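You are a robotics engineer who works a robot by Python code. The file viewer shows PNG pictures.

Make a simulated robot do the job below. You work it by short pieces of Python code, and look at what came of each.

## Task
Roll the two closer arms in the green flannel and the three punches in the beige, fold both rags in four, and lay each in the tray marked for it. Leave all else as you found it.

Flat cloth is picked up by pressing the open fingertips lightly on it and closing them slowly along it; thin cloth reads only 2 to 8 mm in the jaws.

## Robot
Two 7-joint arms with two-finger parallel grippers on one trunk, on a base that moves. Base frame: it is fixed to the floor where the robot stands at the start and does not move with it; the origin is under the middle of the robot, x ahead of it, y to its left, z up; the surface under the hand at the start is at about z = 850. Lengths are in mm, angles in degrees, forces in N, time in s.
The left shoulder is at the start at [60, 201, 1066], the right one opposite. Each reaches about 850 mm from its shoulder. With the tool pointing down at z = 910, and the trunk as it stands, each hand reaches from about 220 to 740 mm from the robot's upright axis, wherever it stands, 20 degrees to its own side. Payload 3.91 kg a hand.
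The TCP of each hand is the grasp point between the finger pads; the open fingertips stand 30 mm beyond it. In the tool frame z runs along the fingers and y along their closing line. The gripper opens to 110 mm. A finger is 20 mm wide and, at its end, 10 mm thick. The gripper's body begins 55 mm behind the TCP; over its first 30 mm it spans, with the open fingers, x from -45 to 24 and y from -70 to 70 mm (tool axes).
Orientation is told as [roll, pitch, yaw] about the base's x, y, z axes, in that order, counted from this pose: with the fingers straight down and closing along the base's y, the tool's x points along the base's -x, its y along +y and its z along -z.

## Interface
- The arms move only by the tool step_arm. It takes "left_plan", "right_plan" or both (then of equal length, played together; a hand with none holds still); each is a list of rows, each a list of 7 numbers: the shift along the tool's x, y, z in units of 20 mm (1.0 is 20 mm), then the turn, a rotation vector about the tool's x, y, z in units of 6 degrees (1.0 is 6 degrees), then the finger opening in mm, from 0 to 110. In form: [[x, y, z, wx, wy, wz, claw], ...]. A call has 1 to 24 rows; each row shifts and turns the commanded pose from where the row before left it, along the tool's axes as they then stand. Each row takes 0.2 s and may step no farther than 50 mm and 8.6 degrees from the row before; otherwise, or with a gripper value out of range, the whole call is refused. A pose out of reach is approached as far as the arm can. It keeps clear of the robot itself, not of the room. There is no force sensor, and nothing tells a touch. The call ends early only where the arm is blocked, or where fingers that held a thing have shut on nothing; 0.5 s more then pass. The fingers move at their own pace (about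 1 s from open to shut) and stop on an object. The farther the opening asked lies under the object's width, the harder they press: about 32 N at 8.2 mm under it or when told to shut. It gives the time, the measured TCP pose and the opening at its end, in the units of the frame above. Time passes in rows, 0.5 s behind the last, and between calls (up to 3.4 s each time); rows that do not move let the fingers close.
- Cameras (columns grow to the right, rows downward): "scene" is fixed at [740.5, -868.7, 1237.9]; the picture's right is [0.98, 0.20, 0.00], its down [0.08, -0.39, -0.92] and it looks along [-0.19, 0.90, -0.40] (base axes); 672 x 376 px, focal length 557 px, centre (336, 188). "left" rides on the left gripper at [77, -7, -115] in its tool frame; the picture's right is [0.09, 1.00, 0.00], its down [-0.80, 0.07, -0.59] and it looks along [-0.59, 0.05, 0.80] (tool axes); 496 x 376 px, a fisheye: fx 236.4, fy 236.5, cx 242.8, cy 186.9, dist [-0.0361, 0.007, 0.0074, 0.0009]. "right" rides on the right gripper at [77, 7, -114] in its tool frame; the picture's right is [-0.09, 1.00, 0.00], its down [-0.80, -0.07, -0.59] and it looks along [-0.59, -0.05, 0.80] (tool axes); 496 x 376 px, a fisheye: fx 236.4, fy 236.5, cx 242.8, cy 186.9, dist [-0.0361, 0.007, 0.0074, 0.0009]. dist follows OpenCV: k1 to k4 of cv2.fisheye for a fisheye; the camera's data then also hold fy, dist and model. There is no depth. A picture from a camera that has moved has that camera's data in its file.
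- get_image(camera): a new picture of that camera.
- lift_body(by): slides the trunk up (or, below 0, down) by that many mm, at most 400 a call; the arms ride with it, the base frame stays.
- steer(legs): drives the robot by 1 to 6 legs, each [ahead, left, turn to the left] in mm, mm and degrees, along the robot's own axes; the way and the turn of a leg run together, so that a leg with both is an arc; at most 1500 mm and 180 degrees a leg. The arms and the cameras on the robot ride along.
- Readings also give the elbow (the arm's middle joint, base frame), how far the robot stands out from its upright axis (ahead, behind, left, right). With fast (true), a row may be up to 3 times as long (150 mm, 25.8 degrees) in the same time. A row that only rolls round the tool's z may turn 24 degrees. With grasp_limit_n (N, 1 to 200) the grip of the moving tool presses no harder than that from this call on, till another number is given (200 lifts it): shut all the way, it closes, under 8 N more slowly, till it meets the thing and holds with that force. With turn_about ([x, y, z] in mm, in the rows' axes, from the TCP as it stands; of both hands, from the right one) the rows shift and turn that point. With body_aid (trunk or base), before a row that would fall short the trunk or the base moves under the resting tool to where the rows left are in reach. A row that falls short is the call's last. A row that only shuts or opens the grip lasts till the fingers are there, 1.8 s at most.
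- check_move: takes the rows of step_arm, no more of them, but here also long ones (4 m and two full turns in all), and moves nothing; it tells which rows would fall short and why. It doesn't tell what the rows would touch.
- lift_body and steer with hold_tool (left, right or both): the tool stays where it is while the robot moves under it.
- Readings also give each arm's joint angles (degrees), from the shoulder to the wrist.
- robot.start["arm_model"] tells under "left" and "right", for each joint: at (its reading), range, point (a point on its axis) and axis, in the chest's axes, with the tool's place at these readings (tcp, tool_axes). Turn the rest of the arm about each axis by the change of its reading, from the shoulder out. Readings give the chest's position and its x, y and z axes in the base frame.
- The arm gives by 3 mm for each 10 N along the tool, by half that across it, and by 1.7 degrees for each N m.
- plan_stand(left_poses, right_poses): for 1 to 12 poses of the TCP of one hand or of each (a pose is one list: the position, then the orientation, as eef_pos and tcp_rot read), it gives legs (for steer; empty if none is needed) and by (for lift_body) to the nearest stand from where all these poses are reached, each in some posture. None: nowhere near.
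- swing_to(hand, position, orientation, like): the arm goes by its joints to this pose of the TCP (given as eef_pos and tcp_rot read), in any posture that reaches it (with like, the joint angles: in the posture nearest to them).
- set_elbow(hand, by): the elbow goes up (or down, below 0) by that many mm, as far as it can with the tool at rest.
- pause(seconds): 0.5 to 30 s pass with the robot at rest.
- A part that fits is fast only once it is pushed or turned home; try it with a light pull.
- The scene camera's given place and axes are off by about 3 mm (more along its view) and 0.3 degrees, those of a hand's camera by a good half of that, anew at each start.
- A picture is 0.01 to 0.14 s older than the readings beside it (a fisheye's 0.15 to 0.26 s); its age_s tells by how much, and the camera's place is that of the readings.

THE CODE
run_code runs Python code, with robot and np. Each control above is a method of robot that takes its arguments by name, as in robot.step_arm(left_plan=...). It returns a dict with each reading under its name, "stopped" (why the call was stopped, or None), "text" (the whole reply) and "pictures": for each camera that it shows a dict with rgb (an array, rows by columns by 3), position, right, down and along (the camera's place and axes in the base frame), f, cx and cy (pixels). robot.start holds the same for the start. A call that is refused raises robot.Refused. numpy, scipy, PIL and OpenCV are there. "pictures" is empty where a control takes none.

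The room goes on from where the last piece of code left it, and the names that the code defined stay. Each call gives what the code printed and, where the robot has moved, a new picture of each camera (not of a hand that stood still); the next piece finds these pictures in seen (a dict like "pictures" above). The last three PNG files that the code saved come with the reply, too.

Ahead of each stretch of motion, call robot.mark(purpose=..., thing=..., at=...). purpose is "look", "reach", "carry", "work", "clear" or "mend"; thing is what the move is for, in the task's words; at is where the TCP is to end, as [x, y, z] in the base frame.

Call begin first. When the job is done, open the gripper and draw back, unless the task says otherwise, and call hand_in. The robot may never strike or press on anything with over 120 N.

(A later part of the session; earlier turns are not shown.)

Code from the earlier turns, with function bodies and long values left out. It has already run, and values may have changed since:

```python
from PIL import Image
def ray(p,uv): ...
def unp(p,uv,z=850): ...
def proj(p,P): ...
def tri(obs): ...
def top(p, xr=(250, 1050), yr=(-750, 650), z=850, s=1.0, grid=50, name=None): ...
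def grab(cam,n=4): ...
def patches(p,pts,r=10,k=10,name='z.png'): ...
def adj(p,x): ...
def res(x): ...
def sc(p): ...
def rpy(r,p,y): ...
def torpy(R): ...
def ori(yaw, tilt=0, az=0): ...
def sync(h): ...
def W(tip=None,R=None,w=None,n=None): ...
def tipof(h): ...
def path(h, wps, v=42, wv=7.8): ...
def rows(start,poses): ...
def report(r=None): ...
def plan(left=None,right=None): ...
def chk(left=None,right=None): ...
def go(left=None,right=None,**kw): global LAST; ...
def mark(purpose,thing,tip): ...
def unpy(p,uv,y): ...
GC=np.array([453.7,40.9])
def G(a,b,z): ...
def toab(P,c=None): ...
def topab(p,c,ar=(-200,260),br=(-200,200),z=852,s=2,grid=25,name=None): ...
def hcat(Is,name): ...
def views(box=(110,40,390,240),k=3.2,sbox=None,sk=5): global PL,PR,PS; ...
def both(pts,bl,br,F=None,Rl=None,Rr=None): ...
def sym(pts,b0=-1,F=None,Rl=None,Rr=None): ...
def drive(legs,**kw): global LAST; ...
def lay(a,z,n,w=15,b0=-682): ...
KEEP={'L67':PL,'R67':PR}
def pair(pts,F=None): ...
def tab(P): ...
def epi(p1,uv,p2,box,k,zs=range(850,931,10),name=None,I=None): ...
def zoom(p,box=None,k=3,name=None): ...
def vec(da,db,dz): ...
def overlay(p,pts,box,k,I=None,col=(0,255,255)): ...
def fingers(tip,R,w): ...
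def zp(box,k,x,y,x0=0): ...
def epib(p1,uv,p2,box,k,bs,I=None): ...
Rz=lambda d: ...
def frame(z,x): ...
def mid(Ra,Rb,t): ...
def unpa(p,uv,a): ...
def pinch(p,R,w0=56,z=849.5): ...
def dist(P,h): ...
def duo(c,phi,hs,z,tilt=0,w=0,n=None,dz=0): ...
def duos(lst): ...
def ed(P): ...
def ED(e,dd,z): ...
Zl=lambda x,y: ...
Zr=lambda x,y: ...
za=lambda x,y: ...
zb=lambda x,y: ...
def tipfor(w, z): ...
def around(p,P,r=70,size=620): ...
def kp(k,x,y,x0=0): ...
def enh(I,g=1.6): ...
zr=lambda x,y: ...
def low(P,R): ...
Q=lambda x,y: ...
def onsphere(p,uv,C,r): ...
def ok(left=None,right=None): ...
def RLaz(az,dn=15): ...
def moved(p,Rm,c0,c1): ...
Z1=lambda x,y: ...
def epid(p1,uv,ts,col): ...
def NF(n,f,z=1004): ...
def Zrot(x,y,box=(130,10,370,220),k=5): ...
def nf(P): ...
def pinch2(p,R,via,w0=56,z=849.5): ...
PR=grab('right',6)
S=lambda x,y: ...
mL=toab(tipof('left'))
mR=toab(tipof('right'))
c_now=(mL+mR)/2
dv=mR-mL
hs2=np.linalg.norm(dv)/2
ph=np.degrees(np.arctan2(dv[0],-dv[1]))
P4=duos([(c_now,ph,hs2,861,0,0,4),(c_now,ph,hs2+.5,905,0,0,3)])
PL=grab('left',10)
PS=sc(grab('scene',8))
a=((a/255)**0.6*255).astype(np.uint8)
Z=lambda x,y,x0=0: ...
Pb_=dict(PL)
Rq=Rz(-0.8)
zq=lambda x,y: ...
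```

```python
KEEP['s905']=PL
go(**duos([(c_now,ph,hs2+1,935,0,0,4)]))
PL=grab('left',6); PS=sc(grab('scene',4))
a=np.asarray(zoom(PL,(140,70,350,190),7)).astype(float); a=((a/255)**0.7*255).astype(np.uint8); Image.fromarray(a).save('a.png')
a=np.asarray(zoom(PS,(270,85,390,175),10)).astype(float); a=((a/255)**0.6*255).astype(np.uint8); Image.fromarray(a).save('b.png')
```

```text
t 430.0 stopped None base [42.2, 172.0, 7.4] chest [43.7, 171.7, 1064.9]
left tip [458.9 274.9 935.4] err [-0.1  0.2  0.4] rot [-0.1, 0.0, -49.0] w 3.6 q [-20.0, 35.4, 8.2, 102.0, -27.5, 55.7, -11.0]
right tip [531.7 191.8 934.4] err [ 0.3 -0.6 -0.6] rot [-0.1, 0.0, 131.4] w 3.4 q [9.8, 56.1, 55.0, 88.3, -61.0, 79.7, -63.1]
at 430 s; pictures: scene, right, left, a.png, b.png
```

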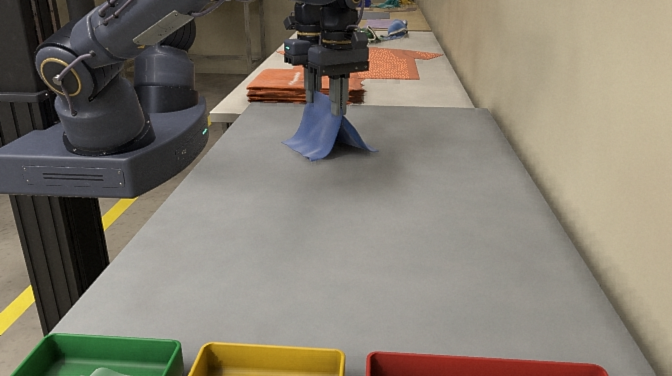

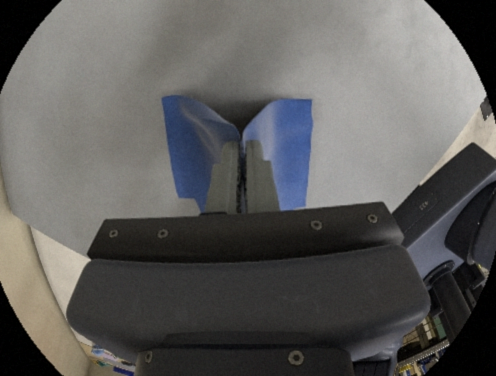

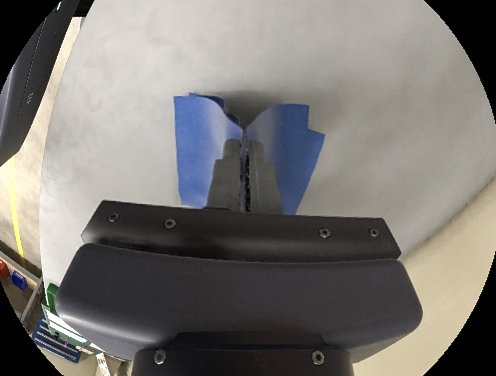

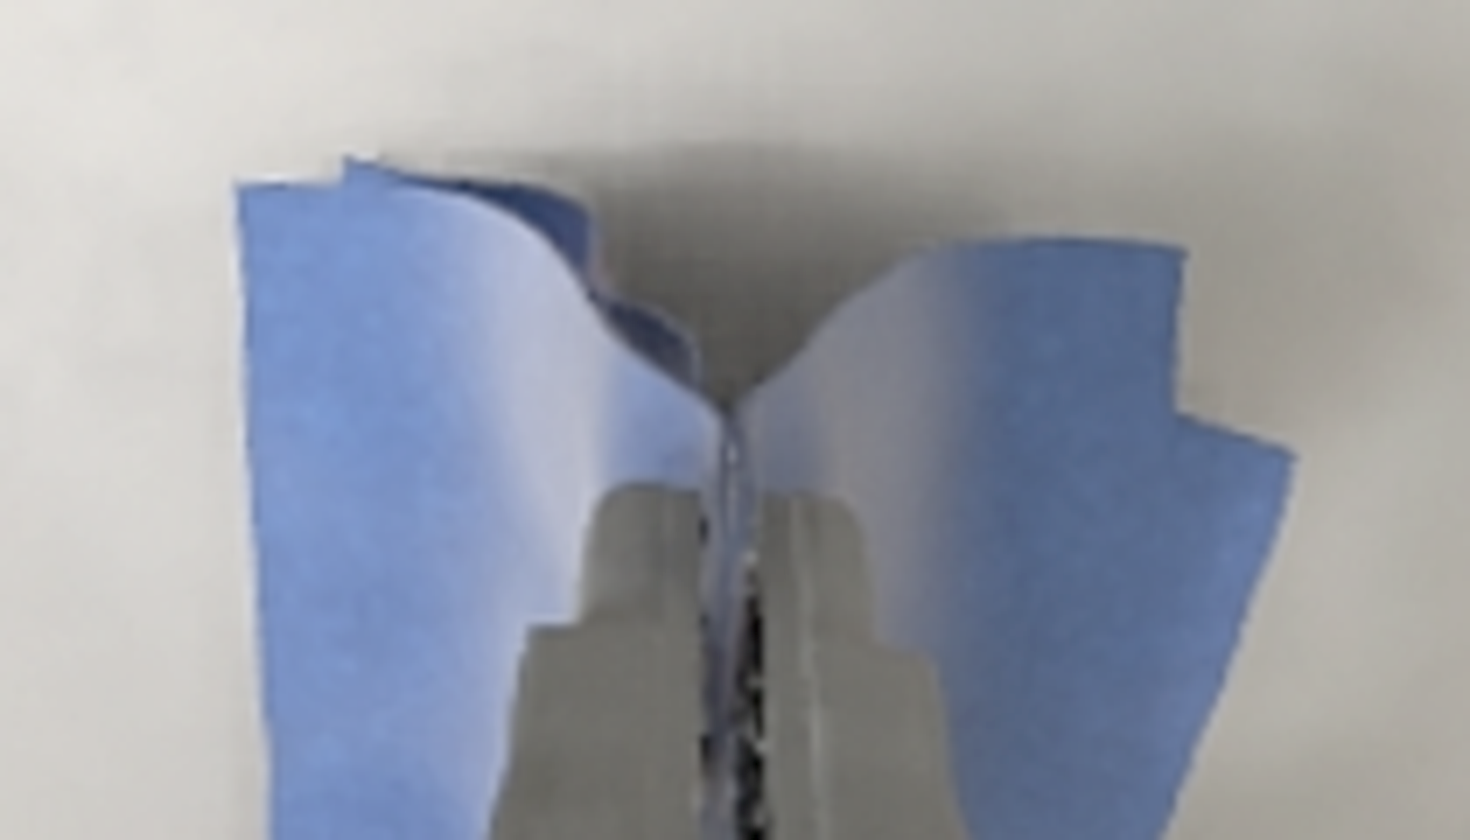

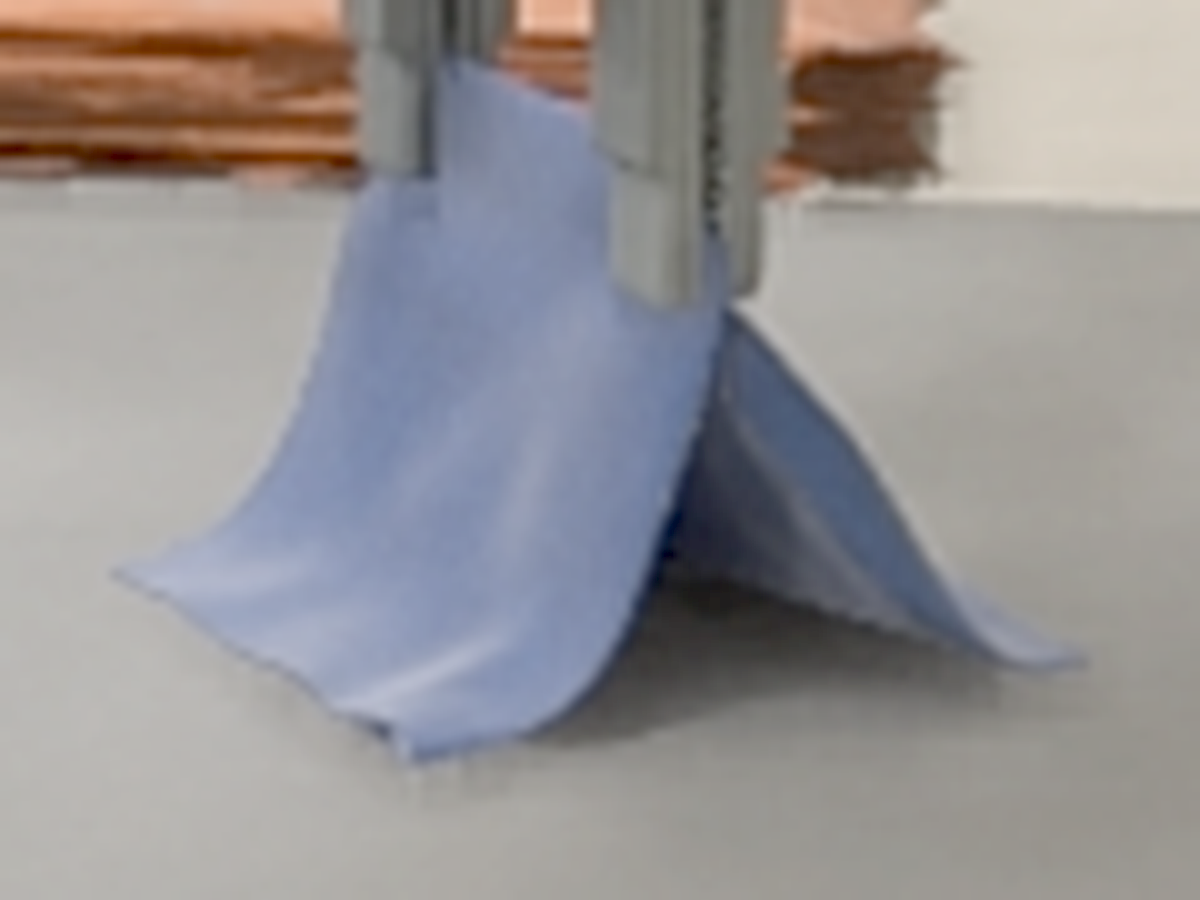

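```python
hs2=54.8
P4=duos([(c_now,ph,hs2,985,0,0,3),((105,140),18,hs2,1032,4,0,4),((160,90),0,hs2,1050,10,0,4)])
r=chk(**P4)
if 'every row' in r['text']:
    mark('carry','blue rag',G(160,90,1050))
    go(**P4)
    views(box=(170,50,330,200),k=5.5,sbox=(320,40,420,170),sk=7)
```

```text
11 rows: every row is in reach
t 433.5 stopped None base [42.2, 172.0, 7.4] chest [43.9, 171.2, 1064.9]
left tip [ 597.1  203.4 1050.5] err [0.  1.3 0.5] rot [10.1, 0.1, -84.0] w 3.6 q [-25.7, 48.1, 15.6, 62.7, -34.6, 76.8, -46.5]
right tip [ 608.8   93.3 1049.4] err [-0.2  0.1 -0.6] rot [-10.0, 0.4, 96.4] w 3.4 q [17.3, 41.2, 55.7, 79.0, -56.4, 82.9, -47.9]
at 434 s; pictures: scene, right, left, a.png, b.png
```

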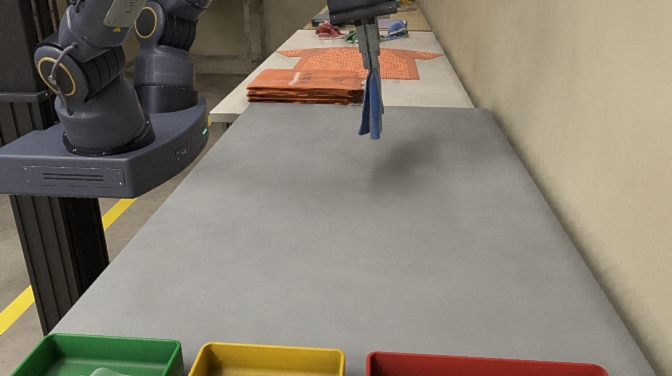

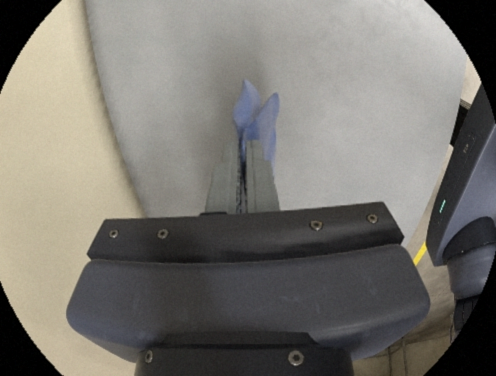

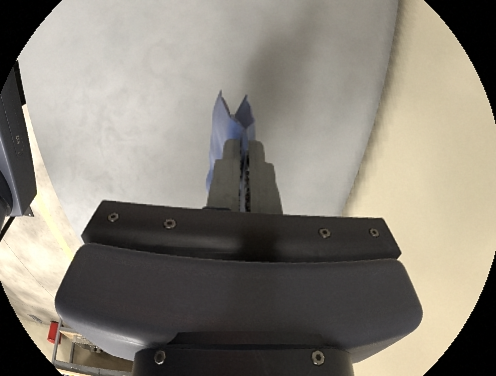

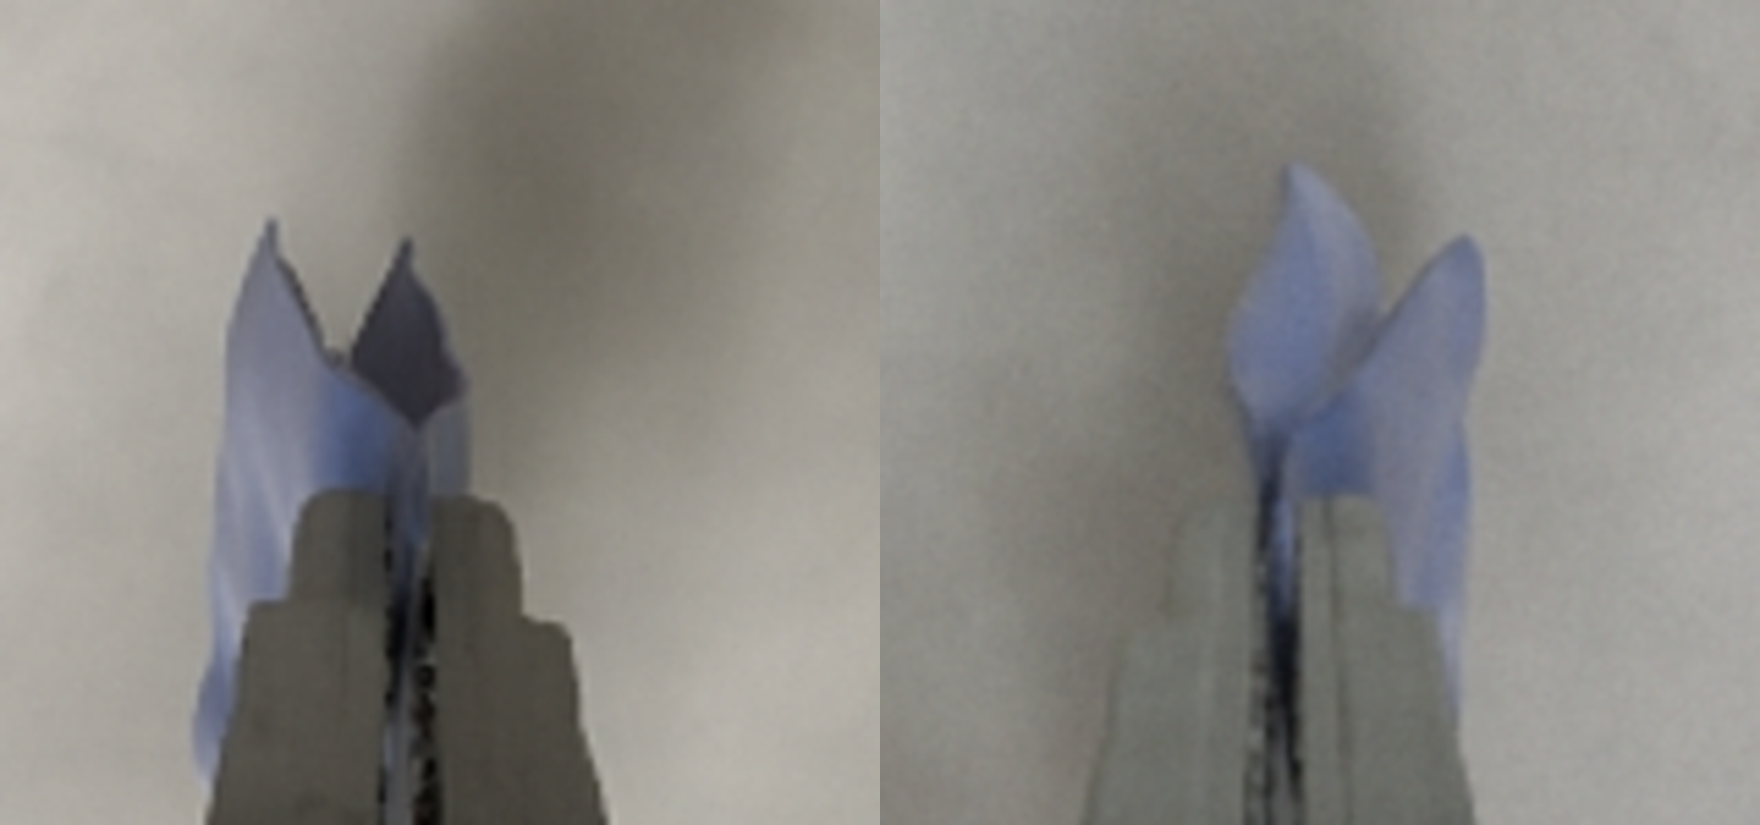

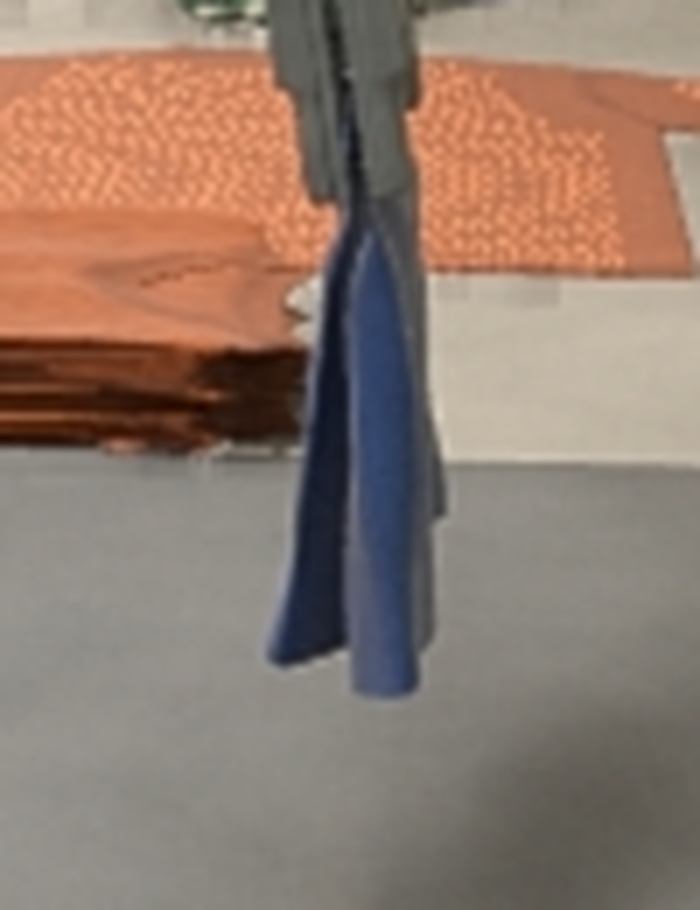

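```python
Is=[]
for k in('hb2','hb3'):
    p=KEEP[k]; uu,vv=proj(p,PS['position']); box=(int(uu-60),int(vv-70),int(uu+60),int(vv+40)); Is.append(overlay(p,[PS['position']],box,5,col=(255,0,0)).rotate(180))
hcat(Is,'a.png')
```

```text
at 434 s; pictures: a.png
```

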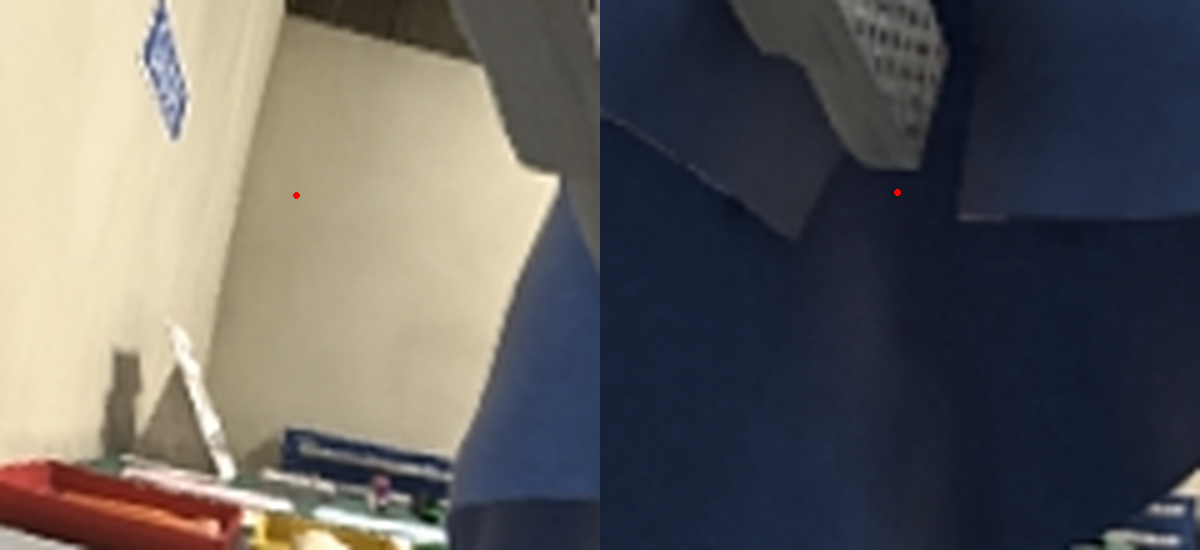

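```python
mark('carry','blue rag to the RAGS tray',G(160,-760,1050))
drive([[-6,-835,-1.2]])
views(box=(0,0,496,376),k=2)
for h in('left','right'): print(tab(tipof(h)))
hcat([topab(PL,GC,(160,430),(-880,-480),z=884,s=2),topab(PR,GC,(160,430),(-880,-480),z=884,s=2)],'b.png')
```

```text
t 438.0 stopped None base [138.9, -654.1, 7.2] chest [143.1, -657.0, 1064.9]
left tip [ 696.4 -627.  1050.3] err [0. 0. 0.] rot [10.1, 0.1, -84.2] w 3.6 q [-25.6, 48.0, 15.7, 62.7, -34.6, 76.8, -46.5]
right tip [ 707.2 -737.4 1049. ] err [0. 0. 0.] rot [-10.0, 0.3, 96.1] w 3.4 q [17.3, 41.2, 55.8, 79.2, -56.4, 82.8, -47.8]
base ab [-384.15603976 -660.27335787]
[ 169.2 -690.2 1050.3]
[ 168.  -801.1 1049. ]
at 438 s; pictures: scene, right, left, a.png, b.png
```

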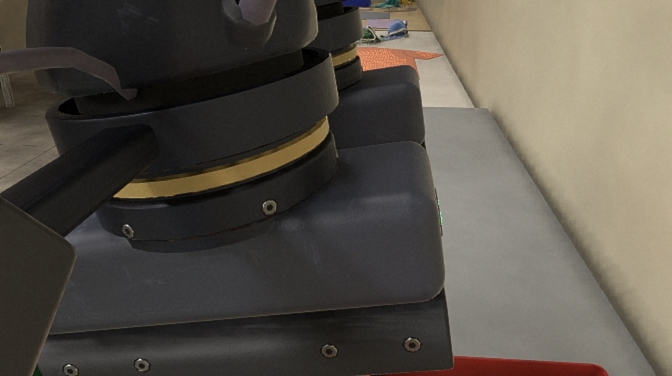

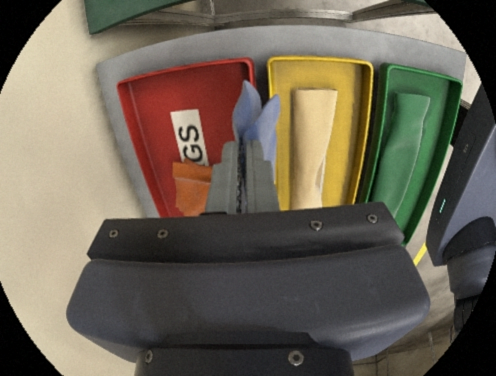

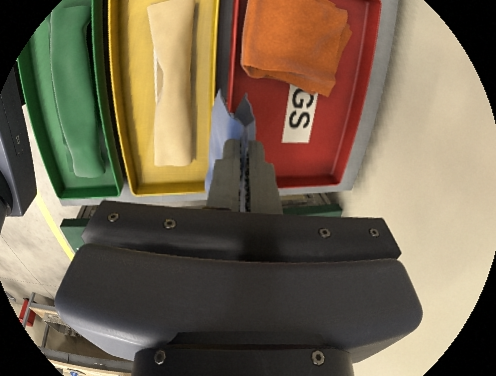

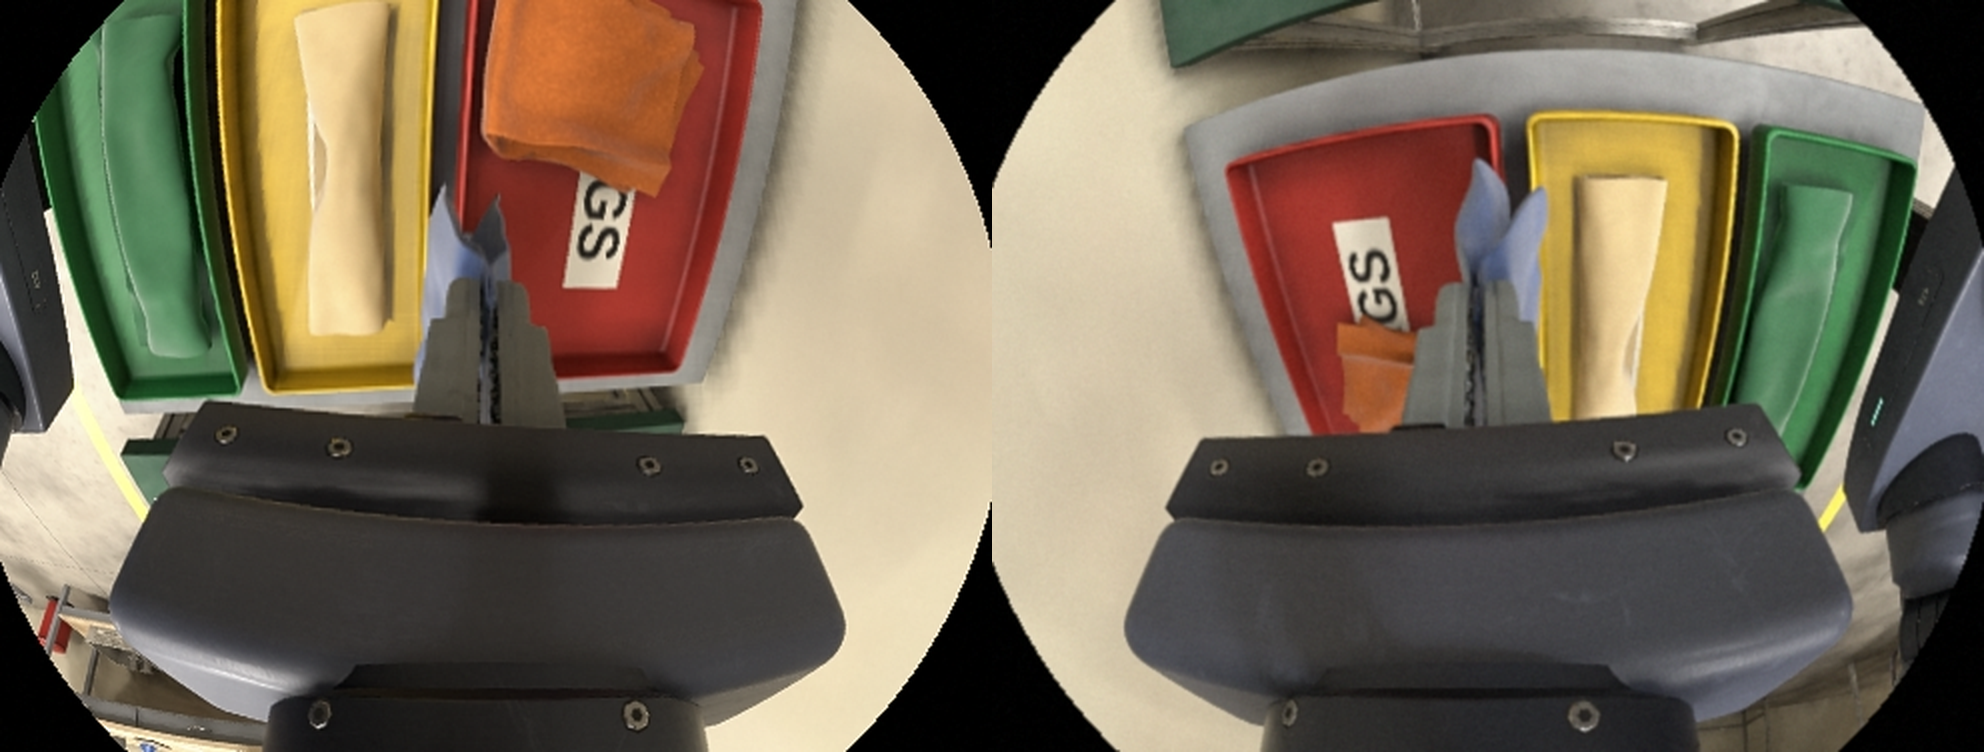

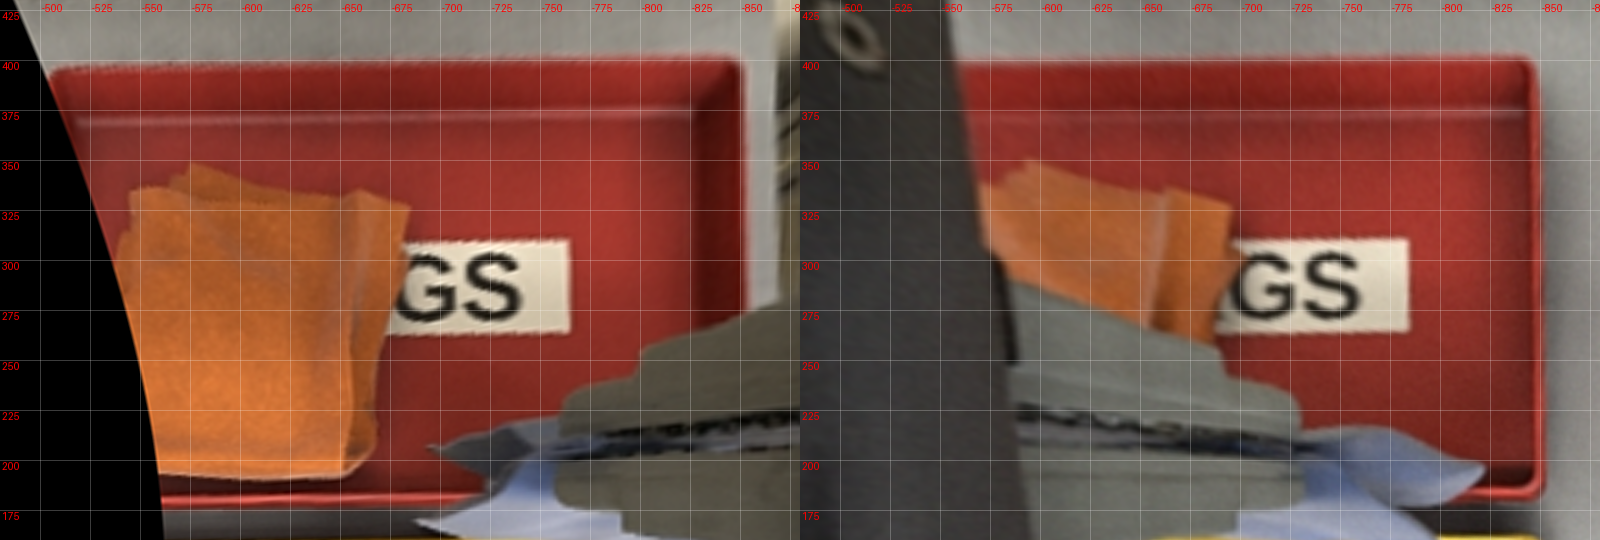

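```python
Z=lambda x,y,x0=0:zp((0,0),2,x,y,x0)
for q in[(443,184),(498,193)]: print('L',[tuple(tab(unp(PL,Z(*q),z))) for z in(925,938)])
for q in[(1479,158),(1543,186)]: print('R',[tuple(tab(unp(PR,Z(*q,992),z))) for z in(922,935)])
hcat([zoom(PL,(185,75,285,215),6),zoom(PR,(200,65,300,205),6)],'a.png')
```

```text
L [(np.float64(164.9), np.float64(-677.5), np.float64(925.0)), (np.float64(163.5), np.float64(-674.4), np.float64(938.0))]
L [(np.float64(197.3), np.float64(-682.1), np.float64(925.0)), (np.float64(194.4), np.float64(-678.8), np.float64(938.0))]
R [(np.float64(187.4), np.float64(-829.0), np.float64(922.0)), (np.float64(184.9), np.float64(-831.3), np.float64(935.0))]
R [(np.float64(151.6), np.float64(-810.9), np.float64(922.0)), (np.float64(150.8), np.float64(-814.0), np.float64(935.0))]
at 438 s; pictures: a.png
```

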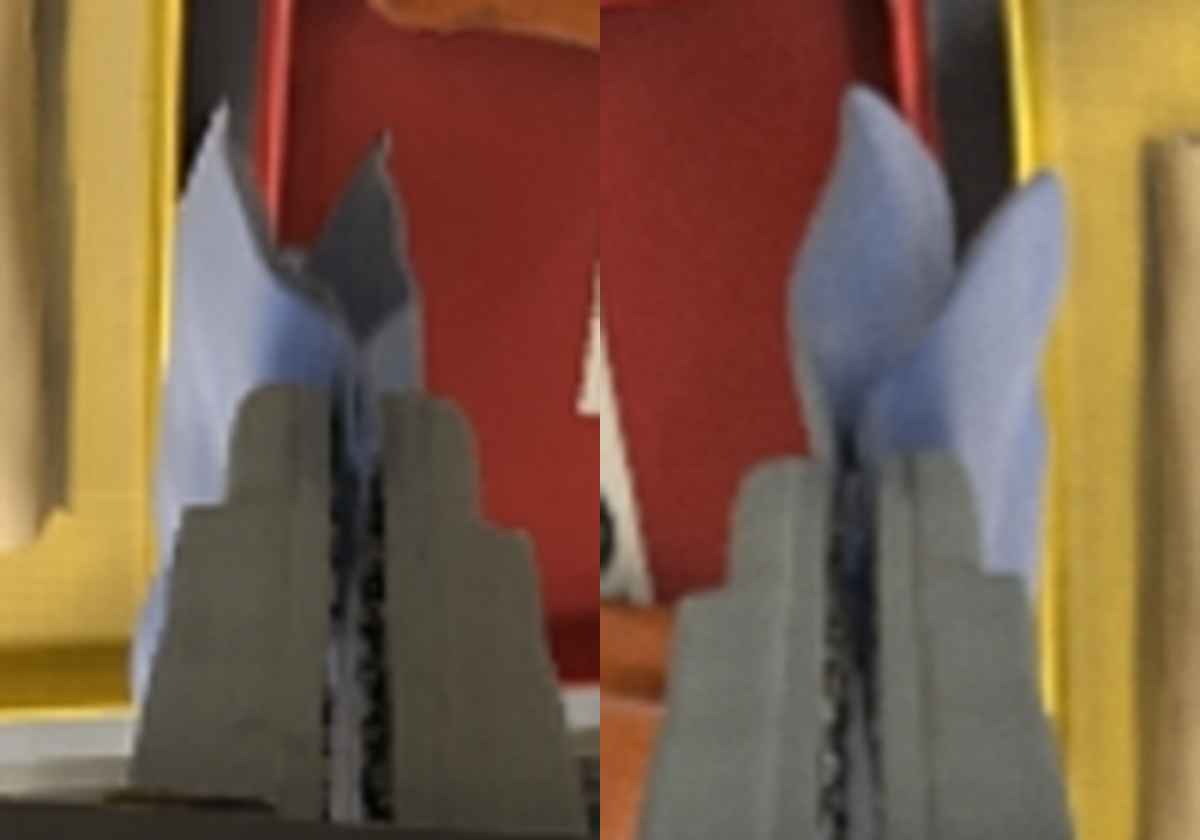

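```python
bt=-755
P5=duos([((290,bt),0,hs2,1048,24,0,5),((382,bt),0,hs2,1014,35,0,5)])
r=chk(**P5)
PL=grab('left',2);PR=grab('right',2)
hcat([zoom(PL,(0,0,496,376),1.8,'/tmp/z.png'),zoom(PR,(0,0,496,376),1.8,'/tmp/z.png')],'a.png')
```

```text
10 rows: every row is in reach
at 439 s; pictures: scene, a.png
```

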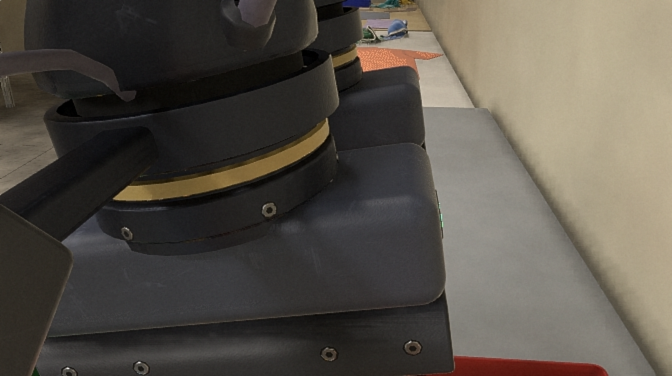

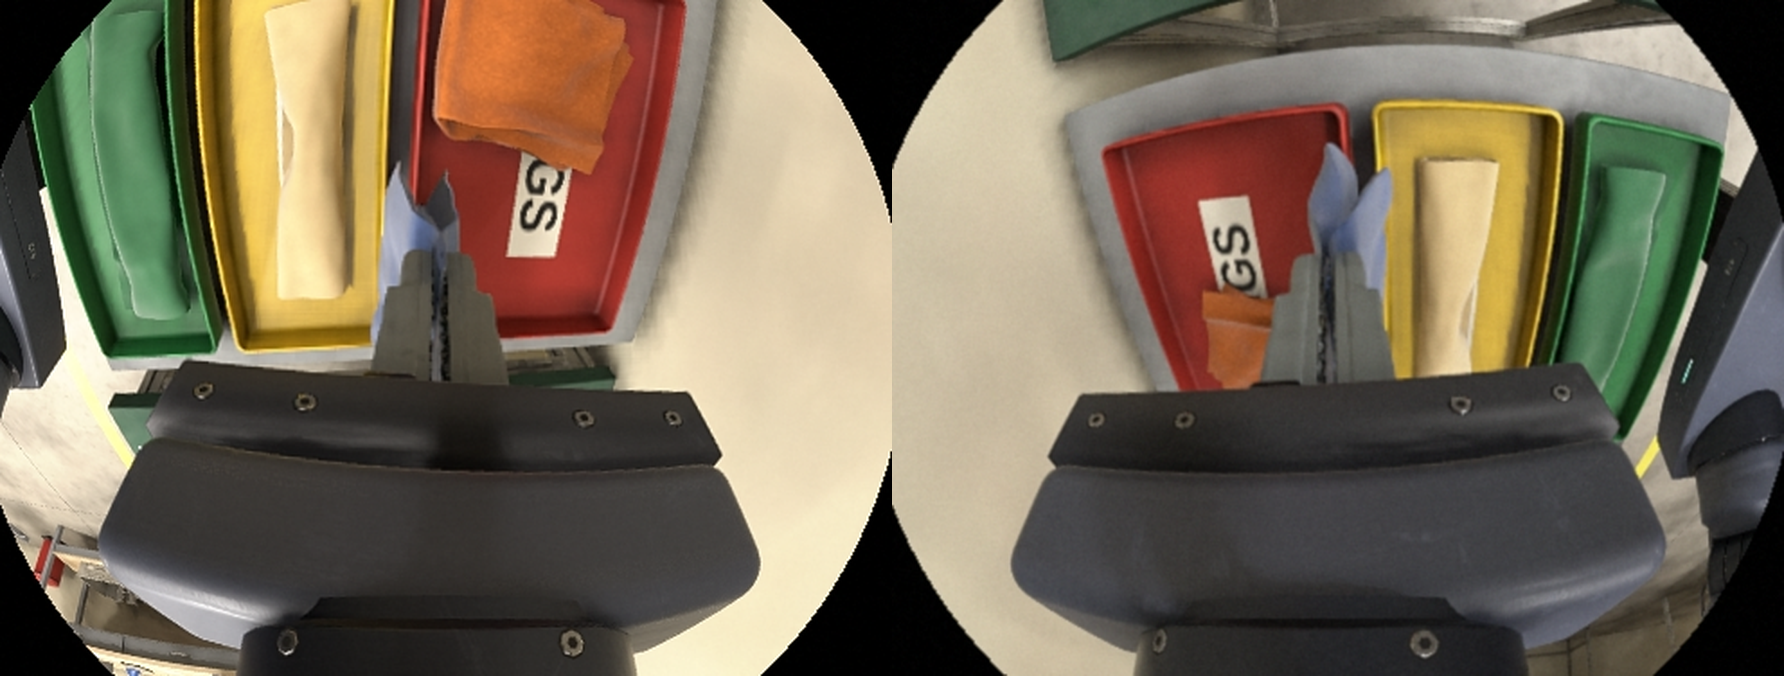

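```python
mark('carry','blue rag',G(231,bt,869))
r=go(**P5)
PL=grab('left',2);PR=grab('right',2)
hcat([zoom(PL,(60,0,440,300),2.3,'/tmp/z.png'),zoom(PR,(60,0,440,300),2.3,'/tmp/z.png')],'a.png')
```

```text
t 441.7 stopped None base [138.8, -653.6, 7.2] chest [143.7, -655.5, 1065.0]
left tip [ 908.4 -615.2 1013.9] err [-0.7 -1.3 -0.1] rot [34.8, 0.0, -84.1] w 3.6 q [-25.1, 75.9, 9.5, 20.6, -44.3, 62.9, -58.5]
right tip [ 920.9 -721.7 1013.8] err [-0.1  1.2 -0.2] rot [-35.1, 0.1, 96.1] w 3.4 q [9.3, 60.7, 47.9, 51.0, -77.4, 60.3, -56.6]
at 442 s; pictures: scene, right, left, a.png
```

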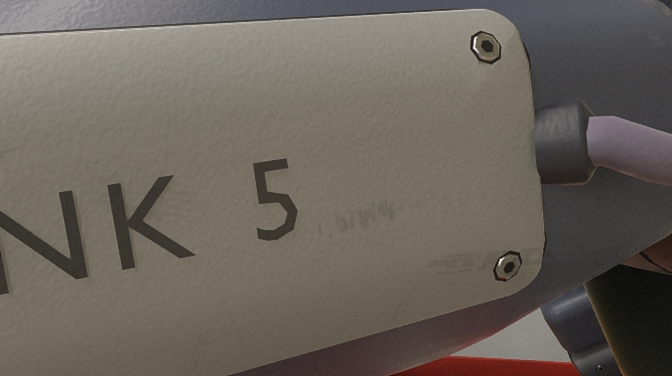

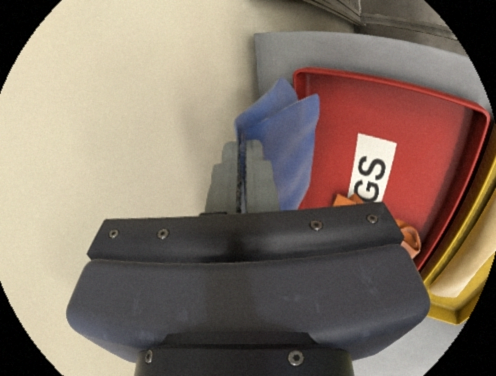

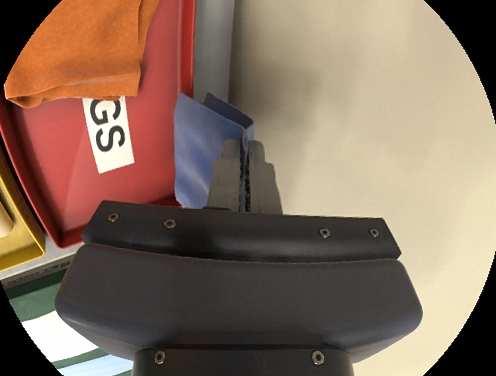

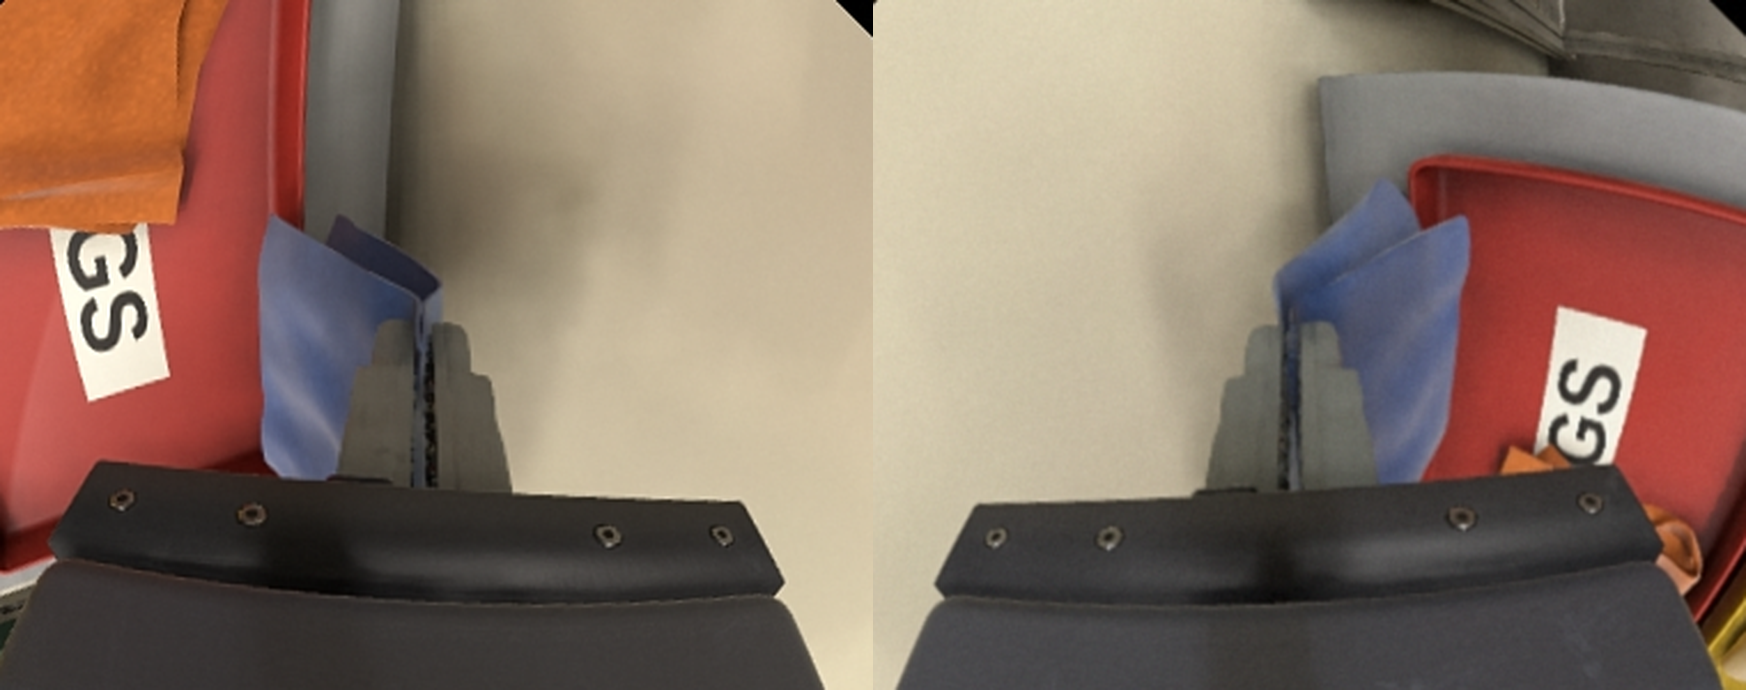

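```python
for nm,p,uv in (('L near',PL,(179.1,93.5)),('L far',PL,(207.8,93.5)),('R near',PR,(317.4,94.3)),('R far',PR,(282.6,78.3))):
    print(nm,[np.round(toab(unp(p,uv,z)),0) for z in (870,885,900)])
for nm,p,uv in (('rim corner R',PR,(60+(1412-873)/2.3,160/2.3)),('rim far L',PL,(60+302/2.3,200/2.3)),('orange corner',PL,(60+178/2.3,222/2.3))):
    print(nm,[np.round(toab(unp(p,uv,z)),0) for z in (860,884)])
hcat([zoom(PL,(130,50,300,220),5,'/tmp/z.png'),zoom(PR,(200,50,370,220),5,'/tmp/z.png')],'a.png')
```

```text
L near [array([ 389., -693.]), array([ 384., -689.]), array([ 378., -685.])]
L far [array([ 427., -698.]), array([ 419., -693.]), array([ 412., -689.])]
R near [array([ 378., -818.]), array([ 373., -822.]), array([ 368., -826.])]
R far [array([ 423., -833.]), array([ 415., -836.]), array([ 408., -839.])]
rim corner R [array([ 411., -844.]), array([ 401., -847.])]
rim far L [array([ 409., -689.]), array([ 399., -683.])]
orange corner [array([ 341., -691.]), array([ 336., -685.])]
at 442 s; pictures: a.png
```

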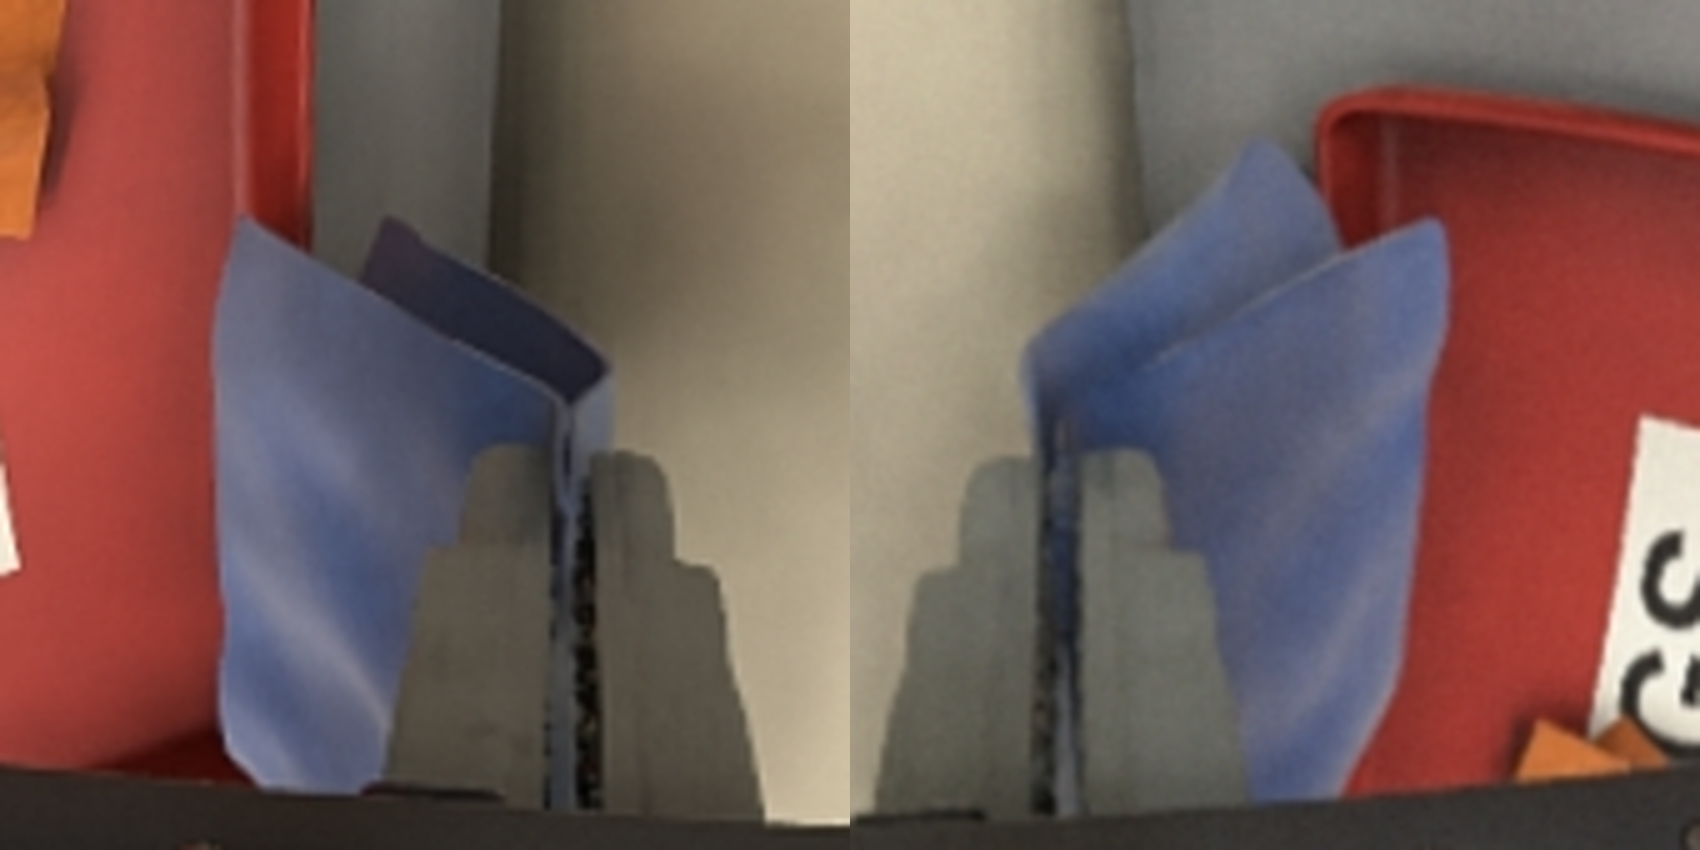

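```python
P6a=duos([((370,bt),0,hs2,1002,35,0,2),((347,bt),0,hs2,978,33,0,2),((310,bt),0,hs2,941,31,0,3)])
r=chk(**P6a)
if 'every row' in r['text']:
    r=go(**P6a)
    PL=grab('left',2);PR=grab('right',2)
    hcat([zoom(PL,(100,0,400,260),2.9,'/tmp/z.png'),zoom(PR,(100,0,400,260),2.9,'/tmp/z.png')],'a.png')
```

```text
7 rows: every row is in reach
t 444.6 stopped None base [138.8, -653.6, 7.2] chest [143.4, -655.6, 1065.0]
left tip [ 837.6 -622.4  941.4] err [ 0.1 -0.7  0.4] rot [31.0, -0.2, -83.9] w 3.6 q [-25.2, 64.7, 4.6, 55.4, -47.3, 47.7, -41.0]
right tip [ 848.8 -730.   941. ] err [-0.6  0.7 -0. ] rot [-31.0, 0.1, 96.1] w 3.4 q [16.2, 55.4, 43.6, 74.6, -79.9, 53.2, -41.8]
at 445 s; pictures: scene, right, left, a.png
```

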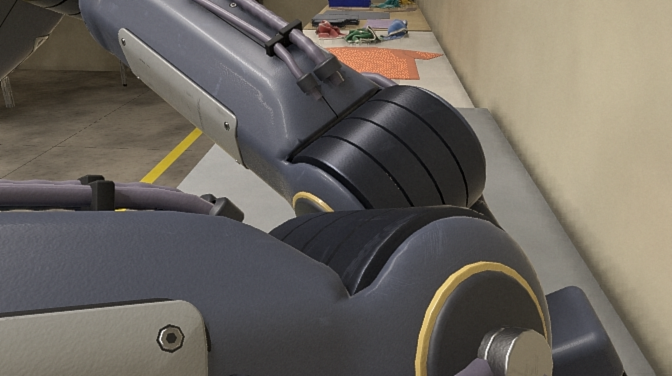

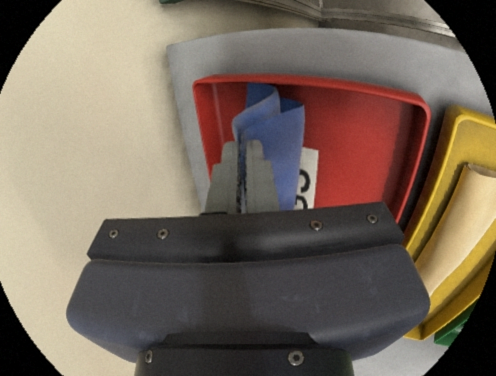

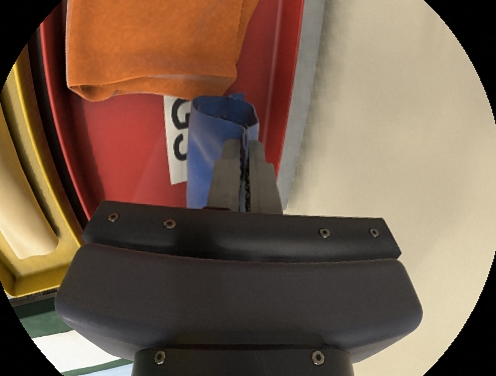

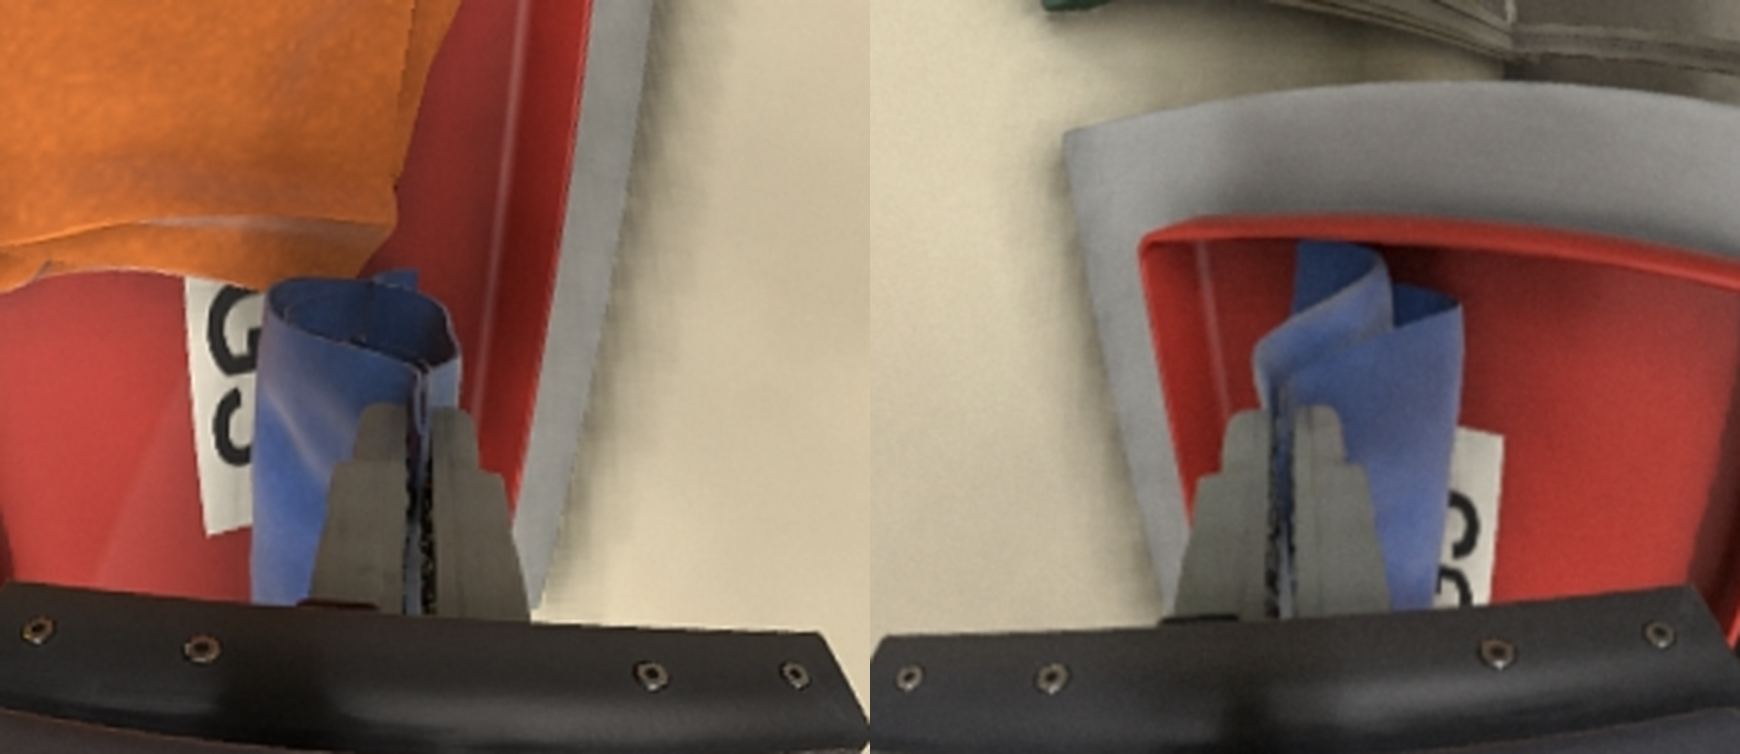

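```python
print([np.round(toab(unp(p,uv,857)),0) for p,uv in ((PL,(243,93)),(PR,(247.6,82.8)))])
P6b=duos([((264,bt),0,hs2,897,28,0,3),((229,bt),0,hs2,869,26,0,4)])
r=chk(**P6b)
if 'every row' in r['text']:
    r=go(**P6b)
    PL=grab('left',2);PR=grab('right',2)
    hcat([zoom(PL,(100,0,400,260),2.9,'/tmp/z.png'),zoom(PR,(100,0,400,260),2.9,'/tmp/z.png')],'a.png')
```

```text
[array([ 358., -683.]), array([ 352., -839.])]
7 rows: every row is in reach
t 446.5 stopped None base [138.8, -653.6, 7.2] chest [143.0, -655.6, 1064.6]
left tip [ 756.6 -631.1  869.1] err [-0.3 -0.7  0.1] rot [25.9, -0.1, -83.8] w 3.6 q [-27.3, 61.9, 1.6, 75.3, -51.9, 38.7, -27.2]
right tip [ 768.5 -738.7  869.1] err [-0.3  0.8  0.1] rot [-26.1, 0.0, 96.2] w 3.4 q [20.5, 53.5, 40.0, 92.6, -86.2, 48.0, -27.9]
at 447 s; pictures: scene, right, left, a.png
```

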